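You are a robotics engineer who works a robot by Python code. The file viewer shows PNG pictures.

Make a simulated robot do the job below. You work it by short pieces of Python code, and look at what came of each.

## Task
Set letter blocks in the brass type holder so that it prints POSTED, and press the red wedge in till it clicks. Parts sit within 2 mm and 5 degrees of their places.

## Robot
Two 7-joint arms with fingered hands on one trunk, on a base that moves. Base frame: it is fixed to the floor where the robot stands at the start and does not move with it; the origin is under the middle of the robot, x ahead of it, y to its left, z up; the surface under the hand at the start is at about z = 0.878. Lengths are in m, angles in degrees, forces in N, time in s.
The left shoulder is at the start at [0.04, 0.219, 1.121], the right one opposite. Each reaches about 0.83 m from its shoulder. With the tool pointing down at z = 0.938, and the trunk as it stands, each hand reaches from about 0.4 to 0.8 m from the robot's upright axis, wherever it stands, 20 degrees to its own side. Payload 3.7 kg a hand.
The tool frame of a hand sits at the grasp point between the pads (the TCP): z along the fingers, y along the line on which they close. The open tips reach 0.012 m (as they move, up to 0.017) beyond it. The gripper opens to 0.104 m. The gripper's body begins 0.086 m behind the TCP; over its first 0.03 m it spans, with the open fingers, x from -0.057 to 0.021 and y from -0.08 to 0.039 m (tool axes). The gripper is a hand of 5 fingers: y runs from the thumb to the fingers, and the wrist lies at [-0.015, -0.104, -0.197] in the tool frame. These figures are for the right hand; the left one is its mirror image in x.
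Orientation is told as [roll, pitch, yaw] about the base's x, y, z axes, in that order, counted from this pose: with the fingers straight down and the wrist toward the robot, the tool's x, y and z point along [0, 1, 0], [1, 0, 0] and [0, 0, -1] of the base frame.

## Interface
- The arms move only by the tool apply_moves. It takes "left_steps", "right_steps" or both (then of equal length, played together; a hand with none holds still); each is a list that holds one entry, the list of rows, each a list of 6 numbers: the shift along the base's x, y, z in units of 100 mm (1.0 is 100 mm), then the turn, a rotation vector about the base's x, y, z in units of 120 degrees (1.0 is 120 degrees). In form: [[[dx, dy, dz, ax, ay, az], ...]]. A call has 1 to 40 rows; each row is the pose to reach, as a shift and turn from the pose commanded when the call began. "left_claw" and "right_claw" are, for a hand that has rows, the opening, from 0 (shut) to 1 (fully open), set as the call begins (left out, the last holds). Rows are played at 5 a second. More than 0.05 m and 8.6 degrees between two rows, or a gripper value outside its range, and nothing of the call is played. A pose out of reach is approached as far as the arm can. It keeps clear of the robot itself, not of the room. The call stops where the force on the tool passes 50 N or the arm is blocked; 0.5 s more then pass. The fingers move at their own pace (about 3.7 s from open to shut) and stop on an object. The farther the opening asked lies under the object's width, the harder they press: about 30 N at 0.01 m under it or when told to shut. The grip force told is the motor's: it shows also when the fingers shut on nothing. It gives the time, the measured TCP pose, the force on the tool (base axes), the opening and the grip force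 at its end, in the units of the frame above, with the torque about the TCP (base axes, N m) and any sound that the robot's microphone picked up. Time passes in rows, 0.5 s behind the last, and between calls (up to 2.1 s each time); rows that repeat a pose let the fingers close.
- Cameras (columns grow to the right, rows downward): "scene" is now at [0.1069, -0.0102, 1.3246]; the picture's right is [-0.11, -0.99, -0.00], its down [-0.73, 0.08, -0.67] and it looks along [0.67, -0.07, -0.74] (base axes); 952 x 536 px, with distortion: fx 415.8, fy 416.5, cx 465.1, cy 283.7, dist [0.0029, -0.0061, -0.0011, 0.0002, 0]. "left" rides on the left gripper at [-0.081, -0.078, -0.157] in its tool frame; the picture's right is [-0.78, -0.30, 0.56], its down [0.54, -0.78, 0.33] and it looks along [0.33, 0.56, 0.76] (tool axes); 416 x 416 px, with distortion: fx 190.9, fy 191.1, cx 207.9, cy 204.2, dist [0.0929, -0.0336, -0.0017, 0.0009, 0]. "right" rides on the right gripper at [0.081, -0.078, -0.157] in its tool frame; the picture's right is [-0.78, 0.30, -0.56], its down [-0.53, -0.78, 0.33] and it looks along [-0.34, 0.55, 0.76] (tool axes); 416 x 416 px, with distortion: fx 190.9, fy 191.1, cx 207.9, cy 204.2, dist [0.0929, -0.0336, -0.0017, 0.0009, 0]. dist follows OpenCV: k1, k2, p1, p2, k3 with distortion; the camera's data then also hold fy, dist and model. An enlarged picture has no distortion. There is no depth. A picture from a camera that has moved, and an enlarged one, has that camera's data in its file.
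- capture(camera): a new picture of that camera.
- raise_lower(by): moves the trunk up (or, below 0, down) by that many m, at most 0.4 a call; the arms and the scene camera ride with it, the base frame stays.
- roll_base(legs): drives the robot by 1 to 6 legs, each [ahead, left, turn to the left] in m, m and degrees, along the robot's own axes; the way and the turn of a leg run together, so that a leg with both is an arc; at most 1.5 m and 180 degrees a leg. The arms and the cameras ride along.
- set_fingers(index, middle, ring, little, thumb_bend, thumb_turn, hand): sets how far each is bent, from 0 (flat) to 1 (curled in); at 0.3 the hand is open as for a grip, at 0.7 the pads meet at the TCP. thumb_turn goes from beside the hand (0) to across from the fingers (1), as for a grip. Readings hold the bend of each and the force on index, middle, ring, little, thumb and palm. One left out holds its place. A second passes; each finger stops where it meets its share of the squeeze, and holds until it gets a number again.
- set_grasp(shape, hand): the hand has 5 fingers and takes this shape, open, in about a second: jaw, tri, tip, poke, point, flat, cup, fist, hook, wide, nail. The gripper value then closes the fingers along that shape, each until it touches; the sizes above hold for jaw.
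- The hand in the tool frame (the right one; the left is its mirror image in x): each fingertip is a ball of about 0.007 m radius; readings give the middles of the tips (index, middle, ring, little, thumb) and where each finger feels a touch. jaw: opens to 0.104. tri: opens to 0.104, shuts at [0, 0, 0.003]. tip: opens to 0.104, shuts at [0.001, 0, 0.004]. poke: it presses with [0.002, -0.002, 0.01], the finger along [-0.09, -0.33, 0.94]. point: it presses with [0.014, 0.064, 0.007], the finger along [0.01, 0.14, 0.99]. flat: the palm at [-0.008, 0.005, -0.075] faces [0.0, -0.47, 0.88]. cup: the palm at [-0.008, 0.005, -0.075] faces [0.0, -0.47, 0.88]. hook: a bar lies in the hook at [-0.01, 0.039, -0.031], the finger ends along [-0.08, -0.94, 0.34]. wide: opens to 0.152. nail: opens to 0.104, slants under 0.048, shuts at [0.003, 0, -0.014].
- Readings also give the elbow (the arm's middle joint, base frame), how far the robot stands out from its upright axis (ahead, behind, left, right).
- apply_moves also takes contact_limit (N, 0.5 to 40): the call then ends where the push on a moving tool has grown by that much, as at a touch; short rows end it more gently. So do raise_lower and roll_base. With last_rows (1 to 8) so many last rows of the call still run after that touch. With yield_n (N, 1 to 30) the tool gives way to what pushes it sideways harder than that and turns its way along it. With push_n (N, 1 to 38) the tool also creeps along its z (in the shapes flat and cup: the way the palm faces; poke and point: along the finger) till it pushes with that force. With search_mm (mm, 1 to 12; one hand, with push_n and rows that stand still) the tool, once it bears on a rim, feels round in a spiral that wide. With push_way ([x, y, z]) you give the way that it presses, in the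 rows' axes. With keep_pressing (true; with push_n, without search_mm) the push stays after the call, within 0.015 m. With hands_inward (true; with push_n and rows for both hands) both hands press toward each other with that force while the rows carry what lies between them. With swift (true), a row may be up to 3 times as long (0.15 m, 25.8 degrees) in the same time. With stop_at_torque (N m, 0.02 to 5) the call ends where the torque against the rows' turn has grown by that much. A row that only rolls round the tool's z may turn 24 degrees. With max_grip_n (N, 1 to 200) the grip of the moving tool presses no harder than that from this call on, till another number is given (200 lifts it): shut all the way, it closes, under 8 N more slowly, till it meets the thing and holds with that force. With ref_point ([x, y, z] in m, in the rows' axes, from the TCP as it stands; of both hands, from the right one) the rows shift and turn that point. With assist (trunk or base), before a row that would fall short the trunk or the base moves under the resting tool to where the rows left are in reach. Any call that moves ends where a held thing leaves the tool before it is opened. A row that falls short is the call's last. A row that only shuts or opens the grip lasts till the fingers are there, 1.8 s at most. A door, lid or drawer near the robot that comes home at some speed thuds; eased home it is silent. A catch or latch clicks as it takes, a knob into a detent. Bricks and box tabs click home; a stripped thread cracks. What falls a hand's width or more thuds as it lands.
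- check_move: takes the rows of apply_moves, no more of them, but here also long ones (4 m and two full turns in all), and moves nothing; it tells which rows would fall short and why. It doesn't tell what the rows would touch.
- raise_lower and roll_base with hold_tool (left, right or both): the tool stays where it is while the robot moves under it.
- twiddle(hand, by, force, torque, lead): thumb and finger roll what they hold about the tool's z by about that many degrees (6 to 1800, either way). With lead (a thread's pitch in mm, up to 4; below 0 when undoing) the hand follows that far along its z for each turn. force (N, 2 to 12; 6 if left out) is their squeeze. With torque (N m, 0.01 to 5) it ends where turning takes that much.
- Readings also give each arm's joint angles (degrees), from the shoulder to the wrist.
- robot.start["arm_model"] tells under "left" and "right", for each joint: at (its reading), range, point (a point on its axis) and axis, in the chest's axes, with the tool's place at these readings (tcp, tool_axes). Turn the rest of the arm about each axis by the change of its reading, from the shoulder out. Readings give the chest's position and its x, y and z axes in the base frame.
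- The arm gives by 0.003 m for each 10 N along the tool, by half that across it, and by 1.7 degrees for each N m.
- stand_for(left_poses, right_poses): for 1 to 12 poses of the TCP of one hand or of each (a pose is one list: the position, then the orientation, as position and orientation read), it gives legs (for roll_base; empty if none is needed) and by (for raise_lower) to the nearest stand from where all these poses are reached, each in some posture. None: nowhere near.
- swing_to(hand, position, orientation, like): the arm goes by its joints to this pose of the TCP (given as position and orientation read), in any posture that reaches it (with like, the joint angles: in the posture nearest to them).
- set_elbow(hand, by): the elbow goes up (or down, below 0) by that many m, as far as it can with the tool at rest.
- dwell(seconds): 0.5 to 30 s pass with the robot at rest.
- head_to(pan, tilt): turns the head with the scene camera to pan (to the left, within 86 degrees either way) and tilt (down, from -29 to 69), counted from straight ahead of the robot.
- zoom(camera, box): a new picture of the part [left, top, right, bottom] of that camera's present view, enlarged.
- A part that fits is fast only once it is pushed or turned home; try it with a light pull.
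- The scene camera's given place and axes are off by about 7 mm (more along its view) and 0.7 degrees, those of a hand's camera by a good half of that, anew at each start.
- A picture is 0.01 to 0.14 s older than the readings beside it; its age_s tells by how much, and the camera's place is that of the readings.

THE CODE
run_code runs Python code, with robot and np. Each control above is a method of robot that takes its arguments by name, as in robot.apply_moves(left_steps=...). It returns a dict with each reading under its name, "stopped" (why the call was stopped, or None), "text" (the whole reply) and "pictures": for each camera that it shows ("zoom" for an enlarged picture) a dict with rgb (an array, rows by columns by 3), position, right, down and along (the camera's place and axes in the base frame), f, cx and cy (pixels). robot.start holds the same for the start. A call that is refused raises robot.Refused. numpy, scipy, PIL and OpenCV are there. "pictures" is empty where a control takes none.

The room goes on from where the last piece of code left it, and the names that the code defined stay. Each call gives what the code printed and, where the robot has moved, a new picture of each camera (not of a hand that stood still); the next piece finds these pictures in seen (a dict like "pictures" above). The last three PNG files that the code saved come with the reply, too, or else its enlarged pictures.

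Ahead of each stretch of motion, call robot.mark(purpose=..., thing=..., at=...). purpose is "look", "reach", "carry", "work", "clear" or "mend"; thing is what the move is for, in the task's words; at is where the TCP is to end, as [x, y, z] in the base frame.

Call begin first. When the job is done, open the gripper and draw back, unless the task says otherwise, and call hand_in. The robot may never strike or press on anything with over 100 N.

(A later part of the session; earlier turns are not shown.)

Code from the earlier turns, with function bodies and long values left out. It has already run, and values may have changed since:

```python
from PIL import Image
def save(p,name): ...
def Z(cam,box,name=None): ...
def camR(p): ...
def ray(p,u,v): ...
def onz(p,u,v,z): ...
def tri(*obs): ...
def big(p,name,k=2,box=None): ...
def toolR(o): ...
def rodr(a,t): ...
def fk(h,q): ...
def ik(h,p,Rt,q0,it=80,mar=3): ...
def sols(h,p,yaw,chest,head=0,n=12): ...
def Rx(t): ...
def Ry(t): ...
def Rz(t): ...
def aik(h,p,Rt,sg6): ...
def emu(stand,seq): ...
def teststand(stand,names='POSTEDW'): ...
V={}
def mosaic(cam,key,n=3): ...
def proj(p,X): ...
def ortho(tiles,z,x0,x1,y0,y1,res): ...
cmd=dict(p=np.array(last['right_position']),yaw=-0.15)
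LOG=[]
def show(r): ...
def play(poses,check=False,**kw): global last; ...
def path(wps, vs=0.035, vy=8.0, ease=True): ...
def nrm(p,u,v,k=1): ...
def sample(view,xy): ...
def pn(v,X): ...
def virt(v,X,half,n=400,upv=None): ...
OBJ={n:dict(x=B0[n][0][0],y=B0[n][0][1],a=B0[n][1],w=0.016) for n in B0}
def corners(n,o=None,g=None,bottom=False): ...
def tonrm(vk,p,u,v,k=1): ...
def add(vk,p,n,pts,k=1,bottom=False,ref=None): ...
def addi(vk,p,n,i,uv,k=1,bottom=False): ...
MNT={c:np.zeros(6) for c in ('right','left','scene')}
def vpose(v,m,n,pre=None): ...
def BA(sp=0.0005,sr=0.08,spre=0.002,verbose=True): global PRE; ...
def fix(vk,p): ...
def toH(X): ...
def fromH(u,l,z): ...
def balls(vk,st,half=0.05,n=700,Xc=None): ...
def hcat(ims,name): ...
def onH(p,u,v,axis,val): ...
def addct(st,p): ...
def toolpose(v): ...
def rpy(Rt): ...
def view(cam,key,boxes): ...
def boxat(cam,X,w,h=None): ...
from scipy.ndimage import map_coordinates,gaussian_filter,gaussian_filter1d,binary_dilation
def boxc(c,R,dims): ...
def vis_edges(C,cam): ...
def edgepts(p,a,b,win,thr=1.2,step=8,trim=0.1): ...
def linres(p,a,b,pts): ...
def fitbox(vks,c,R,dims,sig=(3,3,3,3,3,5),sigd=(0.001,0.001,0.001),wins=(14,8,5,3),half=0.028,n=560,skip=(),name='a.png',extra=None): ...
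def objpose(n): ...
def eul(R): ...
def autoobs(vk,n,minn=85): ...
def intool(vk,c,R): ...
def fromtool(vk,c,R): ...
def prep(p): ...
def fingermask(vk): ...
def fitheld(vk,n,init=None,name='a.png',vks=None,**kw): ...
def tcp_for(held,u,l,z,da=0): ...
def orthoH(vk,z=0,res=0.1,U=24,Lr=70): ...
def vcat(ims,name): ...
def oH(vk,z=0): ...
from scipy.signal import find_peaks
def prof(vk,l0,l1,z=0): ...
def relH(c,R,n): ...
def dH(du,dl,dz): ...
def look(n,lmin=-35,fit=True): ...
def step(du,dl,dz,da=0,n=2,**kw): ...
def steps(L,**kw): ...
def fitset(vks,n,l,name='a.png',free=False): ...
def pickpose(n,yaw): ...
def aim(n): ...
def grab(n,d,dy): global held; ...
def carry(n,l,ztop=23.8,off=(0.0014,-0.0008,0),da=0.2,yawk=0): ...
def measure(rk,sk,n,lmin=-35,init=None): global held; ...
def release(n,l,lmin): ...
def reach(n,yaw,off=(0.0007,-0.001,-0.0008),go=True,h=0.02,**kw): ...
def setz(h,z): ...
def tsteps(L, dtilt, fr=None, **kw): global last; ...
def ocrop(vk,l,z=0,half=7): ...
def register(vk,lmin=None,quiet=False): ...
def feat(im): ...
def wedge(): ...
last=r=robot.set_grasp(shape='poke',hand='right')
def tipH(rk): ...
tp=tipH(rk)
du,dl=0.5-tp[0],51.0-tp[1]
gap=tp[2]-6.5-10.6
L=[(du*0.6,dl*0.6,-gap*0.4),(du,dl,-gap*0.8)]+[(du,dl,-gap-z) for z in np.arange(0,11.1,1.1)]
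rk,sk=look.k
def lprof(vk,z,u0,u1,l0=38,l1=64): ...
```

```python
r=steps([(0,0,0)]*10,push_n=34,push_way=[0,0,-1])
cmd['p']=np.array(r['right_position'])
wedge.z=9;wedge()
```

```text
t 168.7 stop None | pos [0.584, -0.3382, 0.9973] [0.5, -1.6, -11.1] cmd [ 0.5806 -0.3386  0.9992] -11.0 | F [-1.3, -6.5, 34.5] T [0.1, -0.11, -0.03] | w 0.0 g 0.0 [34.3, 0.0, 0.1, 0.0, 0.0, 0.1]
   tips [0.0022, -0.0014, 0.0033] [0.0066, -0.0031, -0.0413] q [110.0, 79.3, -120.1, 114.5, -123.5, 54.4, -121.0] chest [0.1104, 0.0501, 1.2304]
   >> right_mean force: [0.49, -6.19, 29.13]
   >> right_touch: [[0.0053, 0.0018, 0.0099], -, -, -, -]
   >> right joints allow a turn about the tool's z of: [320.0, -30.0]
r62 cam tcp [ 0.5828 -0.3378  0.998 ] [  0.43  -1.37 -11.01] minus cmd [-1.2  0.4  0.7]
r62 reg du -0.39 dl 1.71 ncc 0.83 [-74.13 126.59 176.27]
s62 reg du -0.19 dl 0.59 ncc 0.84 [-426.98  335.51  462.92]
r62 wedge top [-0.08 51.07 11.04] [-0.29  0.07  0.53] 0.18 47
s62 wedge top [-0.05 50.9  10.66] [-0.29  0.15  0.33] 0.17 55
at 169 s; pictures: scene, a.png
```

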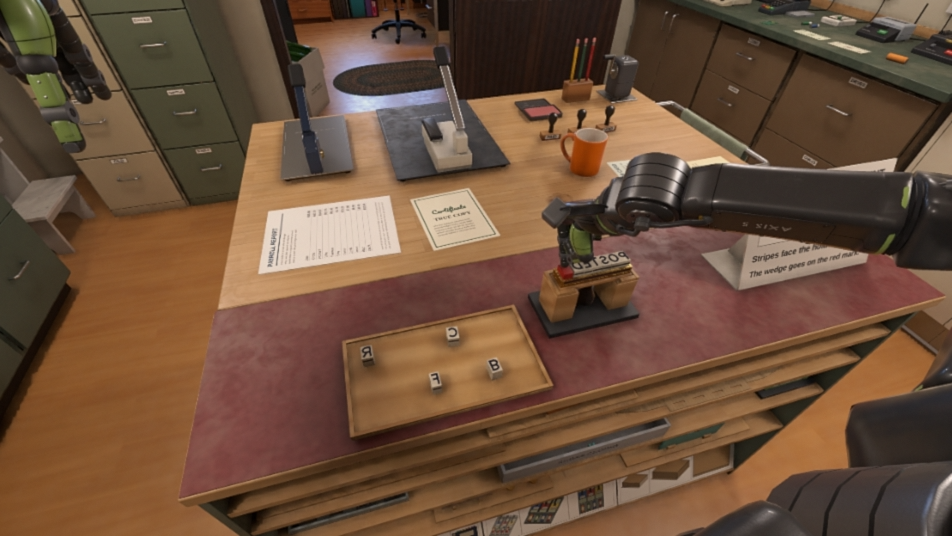

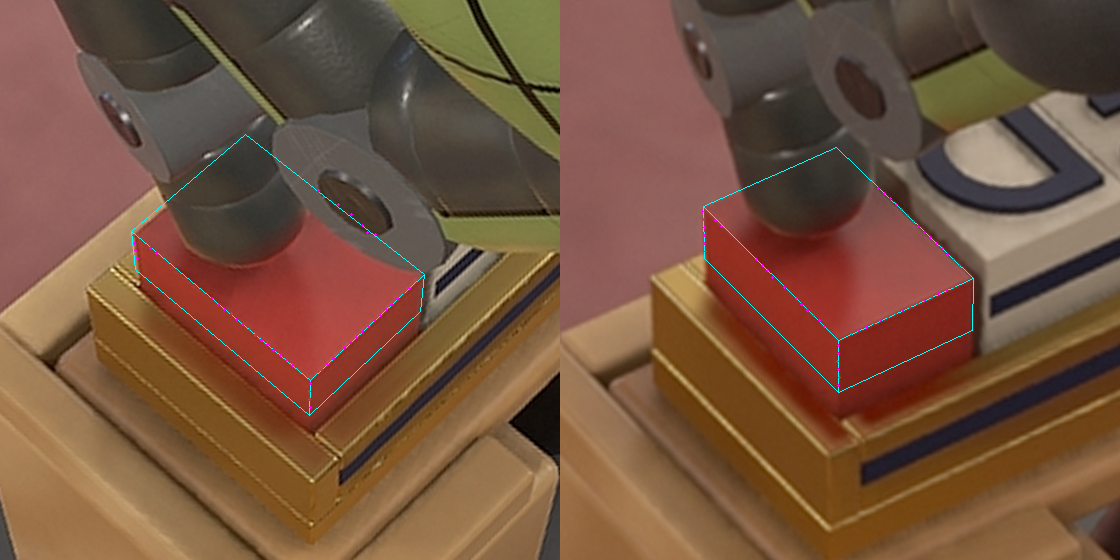

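```python
for n,dims,a in (('W',[0.0241,0.0161,0.017],-134.3),('F',[0.024,0.0142,0.0209],OBJ['F']['a']),('S',[0.024,0.0155,0.0209],OBJ['S']['a']),('T',[0.024,0.017,0.0209],OBJ['T']['a'])):
    rays=[];ks=[]
    for k in ('r0','r1','s1','s2','s3','l0'):
        if k=='l0' and n=='F':continue
        try:c,R,dm=fitbox([k],*objpose(n)[:2],dims,sig=(3,3,0.01,0.2,0.2,5),sigd=(.3,.3,1),wins=(24,14,8,5,3),name=None)
        except Exception as ex:continue
        if k!='l0':rays.append((V[k]['t'],(c-V[k]['t'])/np.linalg.norm(c-V[k]['t'])))
        ks.append((k,c[:2].round(4).tolist(),fitbox.n))
    A=sum(np.eye(3)-np.outer(d,d) for o,d in rays);b=sum((np.eye(3)-np.outer(d,d))@o for o,d in rays)
    print(n,np.linalg.solve(A,b),ks)
def vimg(k,X,half,n=600):p=virt(V[k],X,half,n);return Image.fromarray((255*(p['rgb']/255.)**0.6).astype(np.uint8))
hcat([vimg('s1',objpose('W')[0]-[0,0,0.012],0.02),vimg('s50',fromH(0,52,5),0.018)],'a.png')
```

```text
W [ 0.5077 -0.0441  0.9085] [('r0', [0.5082, -0.0434], 110), ('r1', [0.508, -0.0439], 107), ('s1', [0.5093, -0.0441], 145), ('s2', [0.5086, -0.0442], 144), ('s3', [0.5086, -0.0443], 144), ('l0', [0.5079, -0.0443], 105)]
F [ 0.5261 -0.0859  0.9104] [('r0', [0.526, -0.0859], 134), ('r1', [0.5261, -0.0859], 111), ('s1', [0.5259, -0.086], 104), ('s2', [0.5259, -0.0859], 136), ('s3', [0.5259, -0.0859], 130)]
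S [ 0.5878 -0.0445  0.9105] [('r0', [0.5877, -0.0446], 144), ('r1', [0.5877, -0.0445], 138), ('s1', [0.5877, -0.0445], 145), ('s2', [0.5878, -0.0445], 139), ('s3', [0.5877, -0.0445], 139), ('l0', [0.5878, -0.0444], 137)]
T [0.5474 0.0145 0.9103] [('r0', [0.5472, 0.0143], 115), ('r1', [0.5472, 0.0144], 139), ('s1', [0.5471, 0.0145], 156), ('s2', [0.5472, 0.0145], 149), ('s3', [0.5473, 0.0145], 148), ('l0', [0.5472, 0.0143], 104)]
at 169 s; pictures: a.png
```

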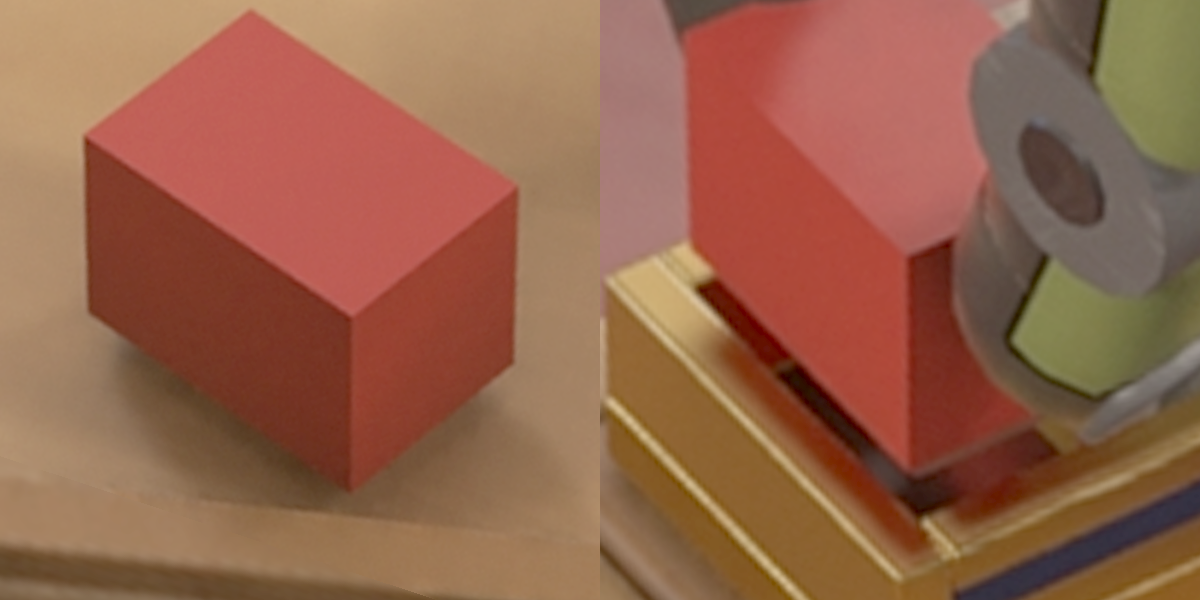

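```python
robot.mark(purpose='reach',thing='red wedge',at=fromH(1,50.7,11.3).tolist())
r=steps([(0,0,4),(0,0,9),(0.5,0,16),(1,0,23)])
assert r['right_position'][2]>1.007
last=r=robot.set_grasp(shape='tip',hand='right');show(r)
look('W',fit=False);rk,sk=look.k
cmd['p']=(np.array(r['right_position'])+toolpose(V[rk])[0])/2;cmd['yaw']=r['right_orientation'][2]
wedge.z=10.5;wedge()
```

```text
t 170.1 stop None | pos [0.5794, -0.3387, 1.0015] [0.1, 0.2, -11.2] cmd [ 0.585  -0.3384  1.0203] -11.0 | F [-0.6, -0.6, 1.1] T [0.02, -0.03, 0.03] | w 0.0 g 0.0 [0.3, 0.0, 0.0, 0.0, 0.0, 0.1]
   tips [0.0006, 0.0069, 0.0056] [0.0066, -0.0031, -0.0413] q [110.7, 79.7, -119.1, 115.3, -121.1, 56.9, -122.8] chest [0.1138, 0.0473, 1.23]
   >> right_touch: [[0.0034, 0.0107, 0.0131], -, -, -, -]
   >> right joints allow a turn about the tool's z of: [320.0, -20.0]
Traceback (most recent call last):
  File "code88", line 3, in <module>
    assert r['right_position'][2]>1.007
           ^^^^^^^^^^^^^^^^^^^^^^^^^^^^
AssertionError
at 170 s; pictures: scene, right
```

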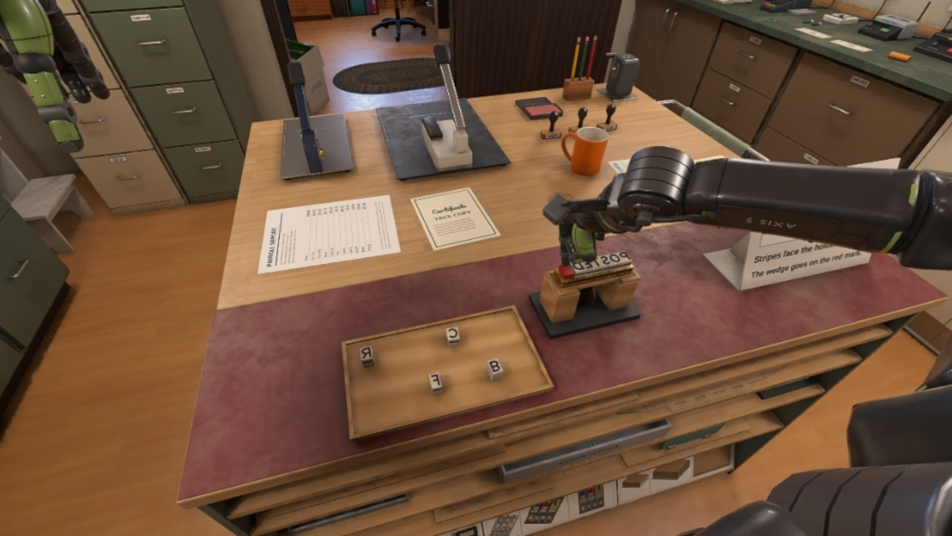

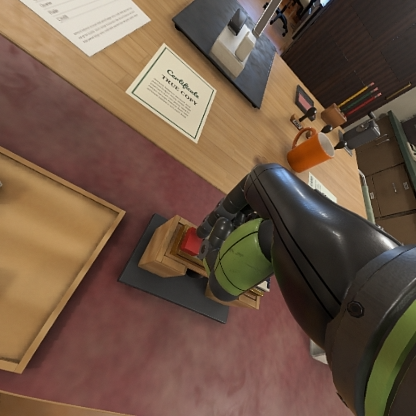

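```python
cmd['p']=np.array(last['right_position']);cmd['yaw']=-11.1
r=steps([(0,0,5),(0.5,0,11)])
assert r['right_position'][2]>1.008
last=r=robot.set_grasp(shape='tip',hand='right');show(r)
wedge.z=10.5;wedge()
rk=look.k[0];v=V[rk];Rn,tn=vpose(v,MNT['right'],np.zeros(6));c,_=fromtool(rk,np.array([0.0003,-0.0015,0.001]),np.eye(3));gp=toH(v['t']+v['R']@Rn.T@(c-tn));print(gp)
```

```text
t 170.9 stop None | pos [0.5808, -0.3382, 1.0125] [0.2, 0.2, -11.3] cmd [ 0.5799 -0.3388  1.0125] -11.1 | F [-0.5, -0.6, -0.4] T [-0.01, 0.01, -0.01] | w 0.0 g 0.1 [0.0, 0.1, 0.0, 0.1, 0.1, 0.0]
   tips [0.0022, 0.0009, 0.0031] [0.0066, -0.0031, -0.0413] q [111.8, 79.7, -118.1, 115.2, -119.5, 58.4, -123.9] chest [0.1137, 0.0473, 1.23]
   >> right joints allow a turn about the tool's z of: [320.0, -20.0]
t 171.8 stop None | pos [0.5809, -0.3382, 1.012] [0.1, 0.2, -11.2] cmd [ 0.5799 -0.3388  1.0125] -11.1 | F [0.9, 0.3, -0.2] T [0.0, -0.01, 0.01] | w 0.096 g 0.0 [0.0, 0.1, 0.0, 0.0, 0.1, 0.0]
   tips [-0.0003, 0.0555, 0.0029] [-0.0006, -0.0561, 0.002] q [111.7, 79.6, -118.1, 115.2, -119.5, 58.4, -123.9] chest [0.1138, 0.0472, 1.23]
r63 cam tcp [ 0.5804 -0.3383  1.012 ] [  0.1    0.36 -11.08] minus cmd [ 0.5  0.4 -0.5]
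r63 reg du 0.30 dl 0.36 ncc 0.86 [-72.26 127.87 192.91]
s63 reg du -0.17 dl 0.55 ncc 0.84 [-421.64  334.52  462.45]
r63 wedge top [-0.02 50.69 10.49] [-0.36  0.11  0.29] 0.14 86
s63 wedge top [-0.04 50.81 10.59] [-0.34 -0.1   0.28] 0.15 82
[ 0.8735 50.1636 33.0599]
at 173 s; pictures: scene, right, a.png
```

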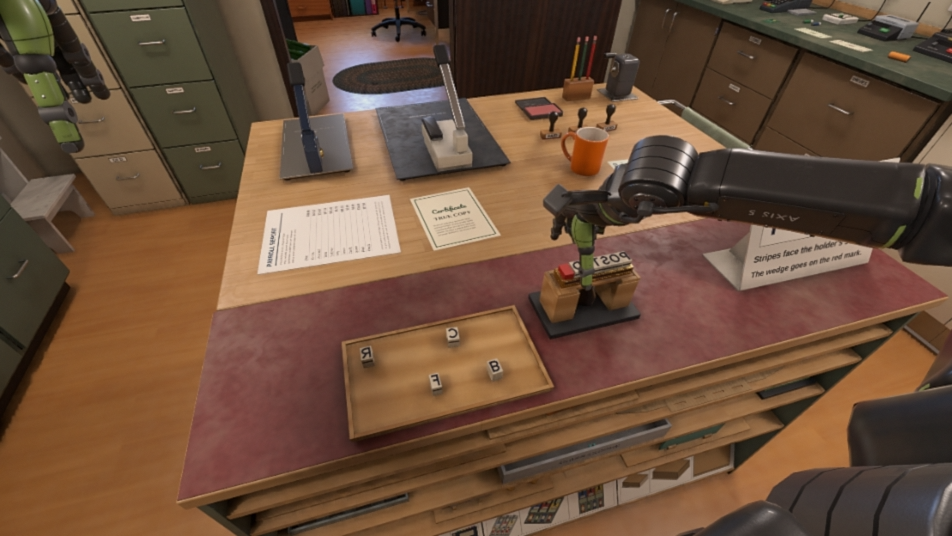

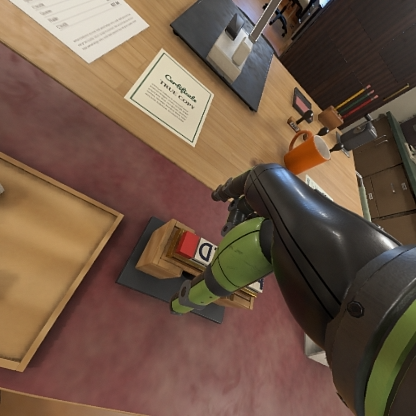

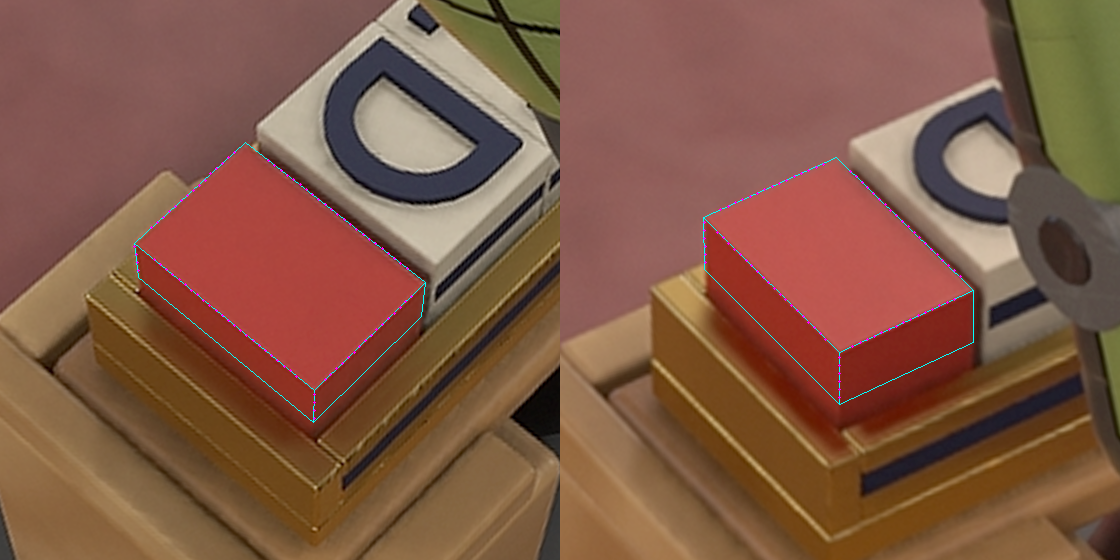

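```python
r=steps([(-0.3,0.2,-3),(-0.6,0.4,-7),(-0.9,0.6,-11),(-0.9,0.6,-15),(-0.9,0.6,-18),(-0.9,0.6,-20.5),(-0.9,0.6,-22.2)],right_claw=0.38)
r=play([(cmd['p'],cmd['yaw'])],right_claw=0,max_grip_n=10)
wedge();k0=look.k
assert r['right_grip_force']>6
robot.mark(purpose='work',thing='red wedge',at=(cmd['p']+[0,0,0.002]).tolist())
pz=cmd['p'].copy()
r=steps([(0,0,0.7),(0,0,1.4),(0,0,2.0),(0,0,2.0),(0,0,2.0)],contact_limit=3)
wedge();k1=look.k
hcat([vimg(k0[1],fromH(0,52,-3),0.035,700),vimg(k1[1],fromH(0,52,-3),0.035,700)],'b.png')
```

```text
t 176.5 stop None | pos [0.5811, -0.3382, 0.9902] [0.1, 0.2, -11.2] cmd [ 0.5791 -0.338   0.9903] -11.1 | F [-0.7, 0.1, 0.1] T [0.02, 0.04, -0.02] | w 0.038 g 0.0 [0.1, 0.0, 0.0, 0.0, 0.0, 0.0]
   tips [-0.0001, 0.0268, 0.0042] [0.0, -0.0278, 0.0033] q [108.7, 79.1, -119.1, 114.9, -122.8, 55.5, -121.3] chest [0.1139, 0.0472, 1.23]
   >> right joints allow a turn about the tool's z of: [320.0, -20.0]
t 178.0 stop None | pos [0.5805, -0.3385, 0.9885] [0.1, 0.2, -11.2] cmd [ 0.5791 -0.338   0.9903] -11.1 | F [0.2, 0.8, -0.7] T [0.0, 0.0, -0.02] | w 0.0178 g 9.9 [9.9, 0.0, 0.0, 0.0, 9.6, 0.0]
   tips [0.0003, 0.0154, 0.0033] [-0.0001, -0.019, 0.0027] q [108.6, 79.2, -119.1, 115.0, -122.9, 55.5, -121.3] chest [0.114, 0.0472, 1.23]
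   >> right_mean force: [0.13, 0.19, -0.06]
   >> right_touch: [[0.0004, 0.0102, 0.0038], -, -, -, [-0.0004, -0.0136, 0.0031]]
   >> right joints allow a turn about the tool's z of: [320.0, -20.0]
r64 cam tcp [ 0.5795 -0.3368  0.9904] [  0.15   0.32 -11.  ] minus cmd [0.3 1.3 0.1]
r64 reg du 0.30 dl 1.15 ncc 0.81 [-73.67 128.26 170.5 ]
s64 reg du 0.20 dl 0.57 ncc 0.76 [-421.82  334.55  462.45]
r64 wedge top [-0.04 50.81 10.77] [-0.06  0.01  0.39] 0.08 44
s64 wedge top [-0.02 50.69 10.4 ] [-0.04  0.    0.02] 0.17 20
t 179.1 stop None | pos [0.5809, -0.3387, 0.9901] [0.2, 0.2, -11.2] cmd [ 0.5791 -0.338   0.9923] -11.1 | F [0.2, 1.5, -1.3] T [0.05, -0.02, 0.0] | w 0.0178 g 9.6 [9.5, 0.0, 0.0, 0.1, 9.6, 0.0]
   tips [0.0003, 0.0154, 0.0033] [-0.0001, -0.019, 0.0027] q [108.7, 79.3, -119.0, 114.9, -122.7, 55.6, -121.6] chest [0.1141, 0.0472, 1.23]
   >> right_mean force: [0.18, 0.79, -1.38]
   >> right_touch: [[-0.0006, 0.0102, 0.0045], -, -, -, [-0.0006, -0.0135, 0.0032]]
   >> right joints allow a turn about the tool's z of: [320.0, -20.0]
r65 cam tcp [ 0.5804 -0.337   0.991 ] [  0.2    0.33 -11.11] minus cmd [ 1.3  1.  -1.3]
r65 reg du 2.09 dl 0.64 ncc 0.87 [-74.34 128.65 172.04]
s65 reg du 1.26 dl -0.85 ncc 0.79 [-422.77  335.88  462.45]
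r65 wedge top [-0.04 50.86 11.25] [-0.11  0.    0.08] 0.06 43
s65 wedge top [-0.01 50.68 10.54] [ 0.02 -0.   -0.04] 0.13 23
at 179 s; pictures: scene, right, a.png, b.png
```

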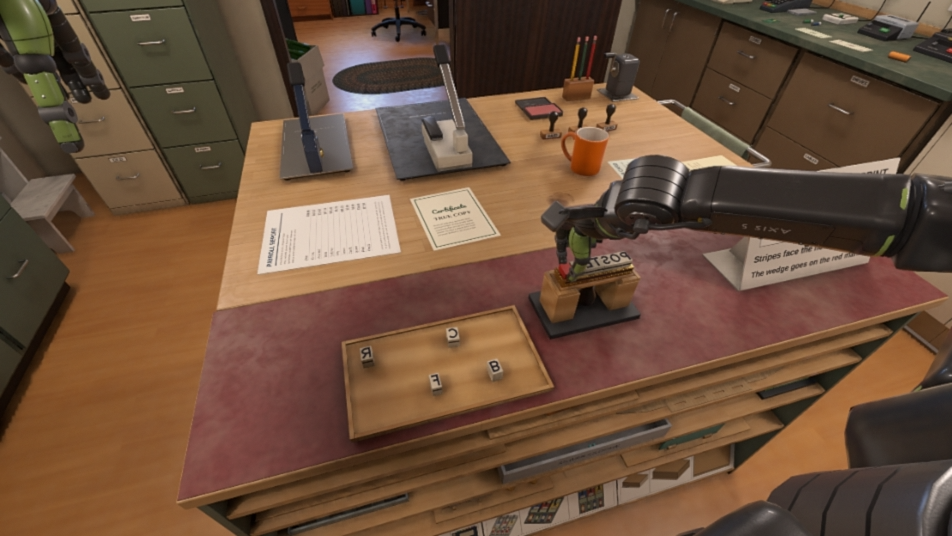

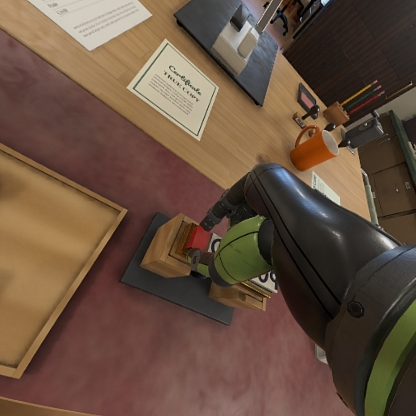

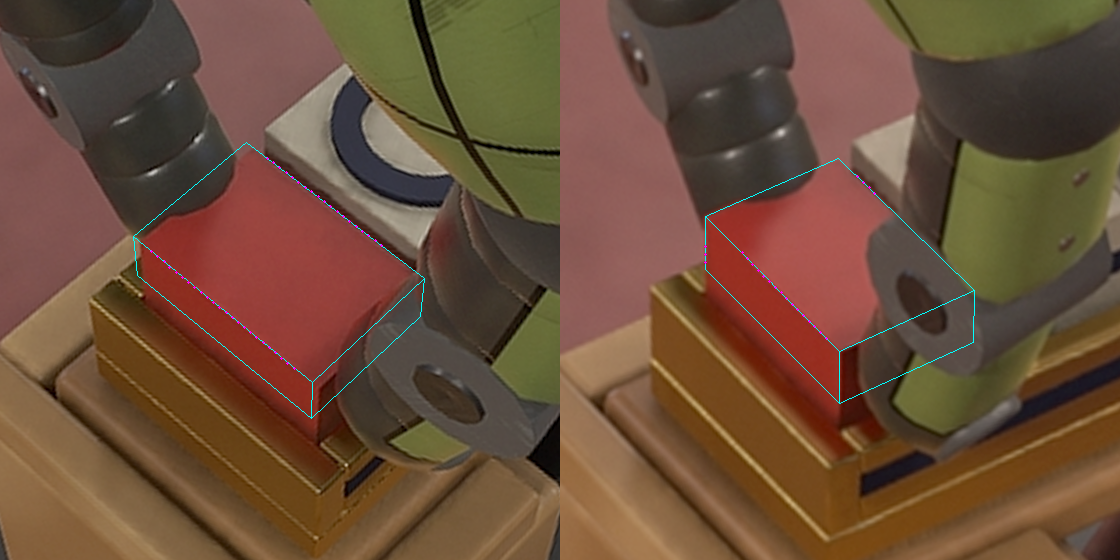

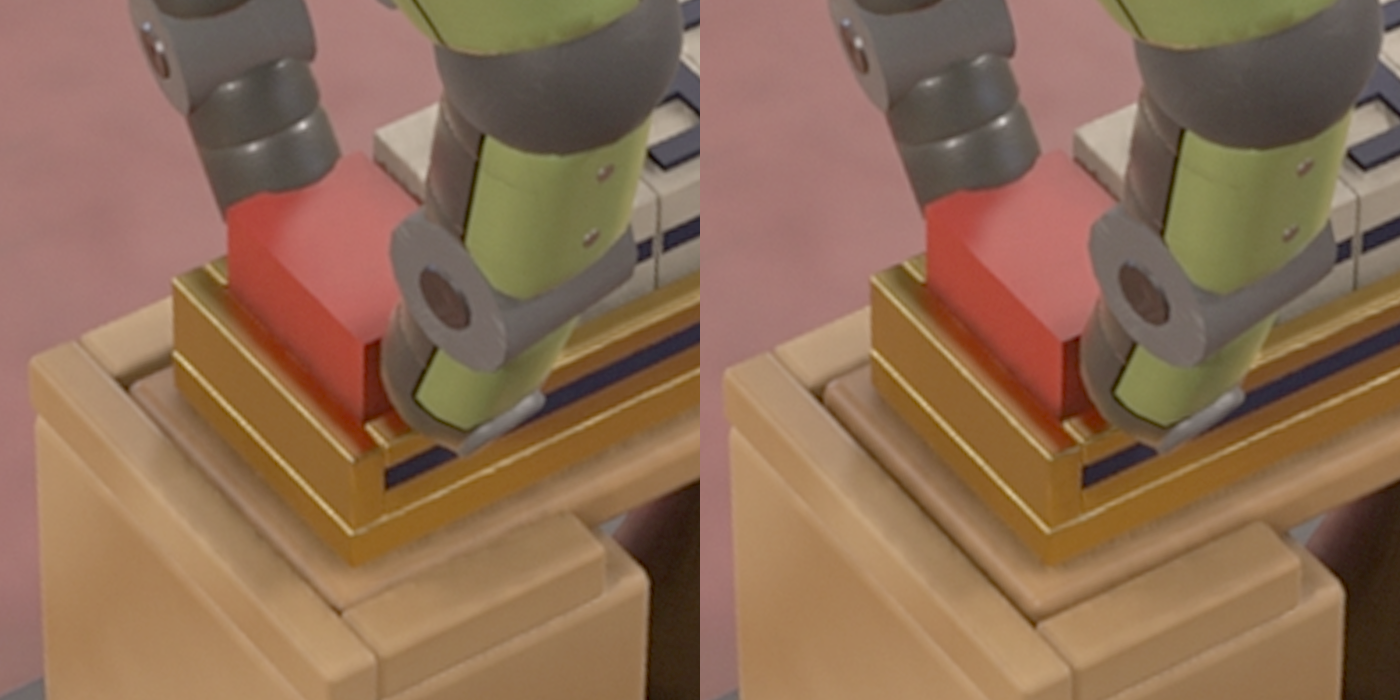

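```python
r=steps([(0,0,-1.0),(0,0,-2.2)])
end=np.array([0.50,-0.42,1.12])
robot.mark(purpose='clear',thing='red wedge',at=end.tolist())
p0=cmd['p'].copy();y0=cmd['yaw']
ps=[(p0,y0)]*3+path([(p0+[0,0,0.05],y0),(end,y0)],vs=0.02)
t=play(ps,check=True);print(t);assert 'every' in t
r=play(ps,right_claw=1.0)
F1=Z('scene',[530,230,660,310],'a.png')
F2=Z('scene',[330,290,570,445],'b.png')
v=view('scene','sf',[[530,230,660,310]]);v=view('right','rf',[boxat('right',fromH(0,0,5),100)])
register('sf');register('rf');vcat([oH('rf',11.7),oH('sf',11.7)],'c.png')
```

```text
t 179.8 stop None | pos [0.5801, -0.3383, 0.9886] [0.1, 0.2, -11.2] cmd [ 0.5791 -0.338   0.9901] -11.1 | F [-0.2, -0.6, 0.5] T [0.01, 0.0, 0.01] | w 0.0178 g 10.1 [9.6, 0.0, 0.1, 0.0, 9.7, 0.0]
   tips [0.0003, 0.0154, 0.0033] [-0.0001, -0.019, 0.0027] q [108.6, 79.3, -119.0, 115.0, -123.0, 55.5, -121.3] chest [0.1141, 0.047, 1.23]
   >> right_touch: [[0.0001, 0.0105, 0.0044], -, -, -, [0.0, -0.0142, 0.0033]]
   >> right joints allow a turn about the tool's z of: [320.0, -20.0]
every row is in reach
t 185.2 stop None | pos [0.5021, -0.4213, 1.1201] [0.2, 0.1, -11.2] cmd [ 0.5  -0.42  1.12] -11.1 | F [-0.2, -0.3, 0.5] T [0.0, 0.0, 0.01] | w 0.0984 g 0.1 [0.0, 0.0, 0.1, 0.1, 0.0, 0.0]
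   tips [0.0002, 0.0579, 0.0024] [0.0, -0.0598, 0.002] q [127.0, 98.3, -105.4, 116.5, -103.0, 78.9, -150.9] chest [0.1151, 0.0469, 1.2318]
   >> right joints allow a turn about the tool's z of: [150.0, -10.0]
rf cam tcp [ 0.5021 -0.4192  1.1213] [  0.23   0.13 -10.98] minus cmd [2.1 0.8 1.3]
sf reg du 0.07 dl 0.05 ncc 0.86 [-422.53  334.62  462.84]
rf reg du 0.39 dl 1.34 ncc 0.69 [-136.76   33.6   300.99]
at 185 s; pictures: scene, right, a.png, b.png, c.png
```

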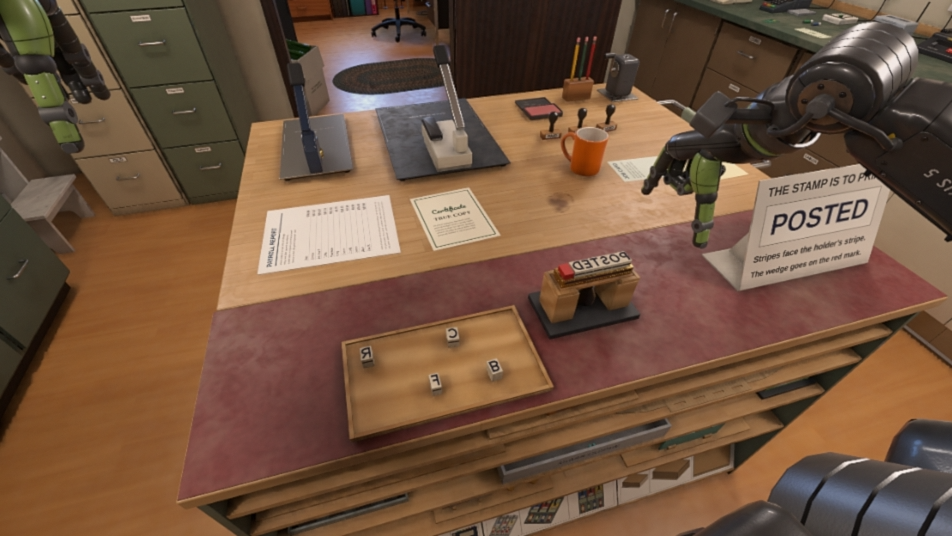

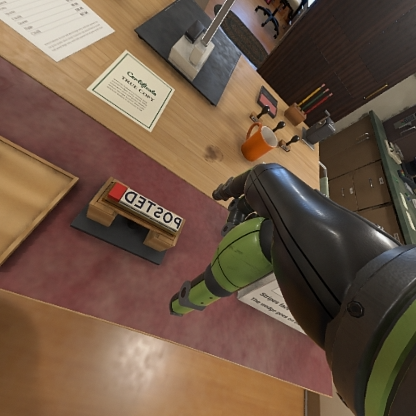

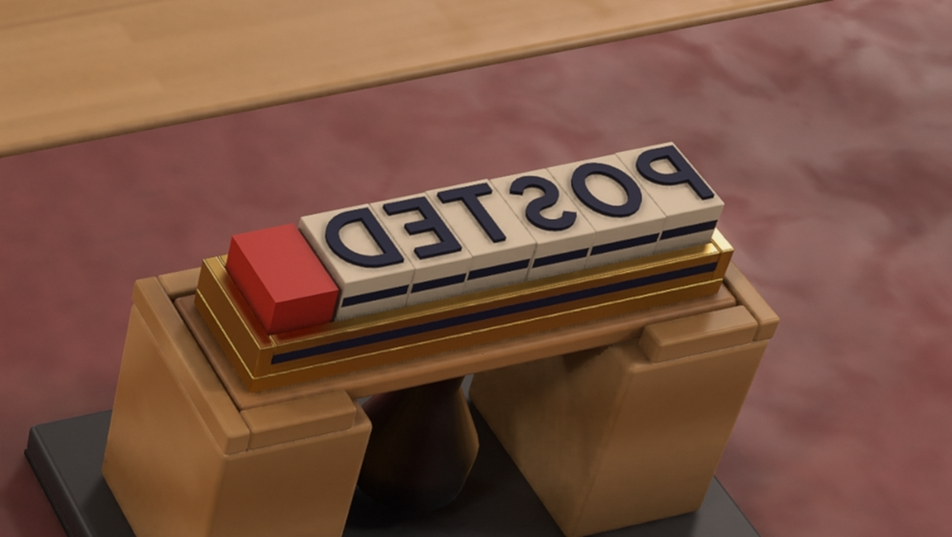

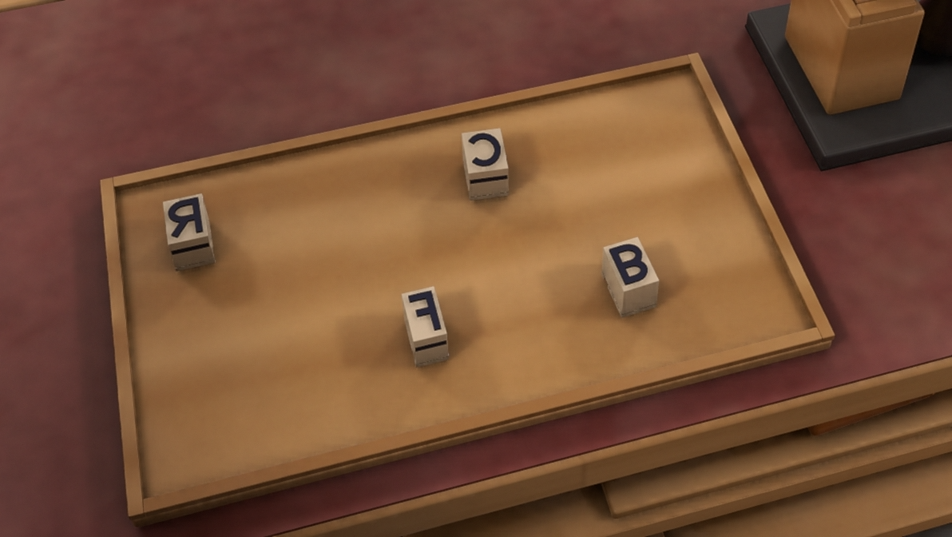

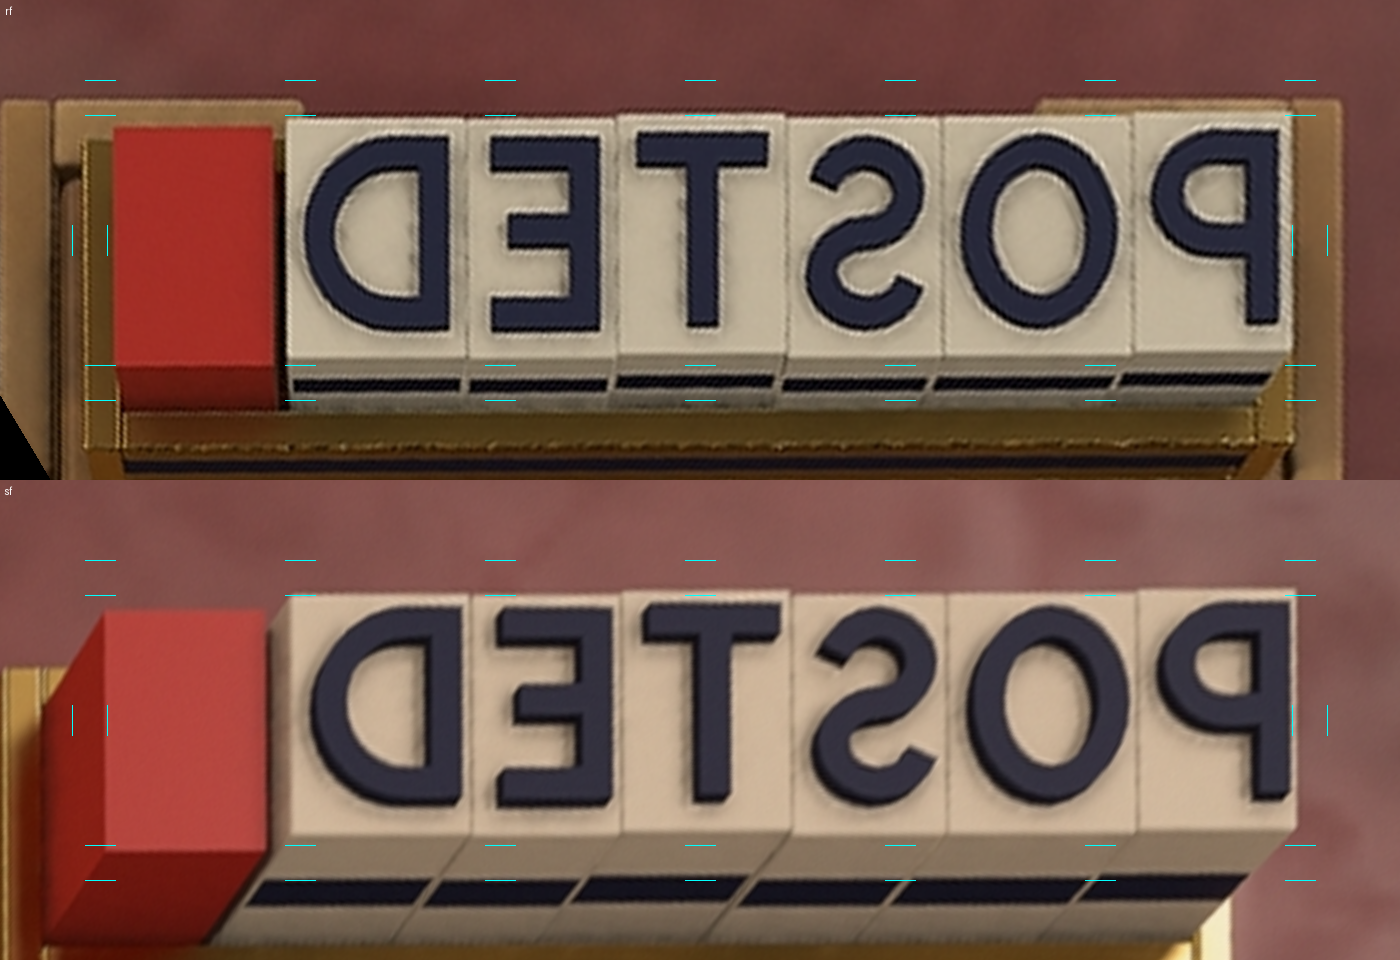

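Request:
hand_in()

```text
Handed in.
```

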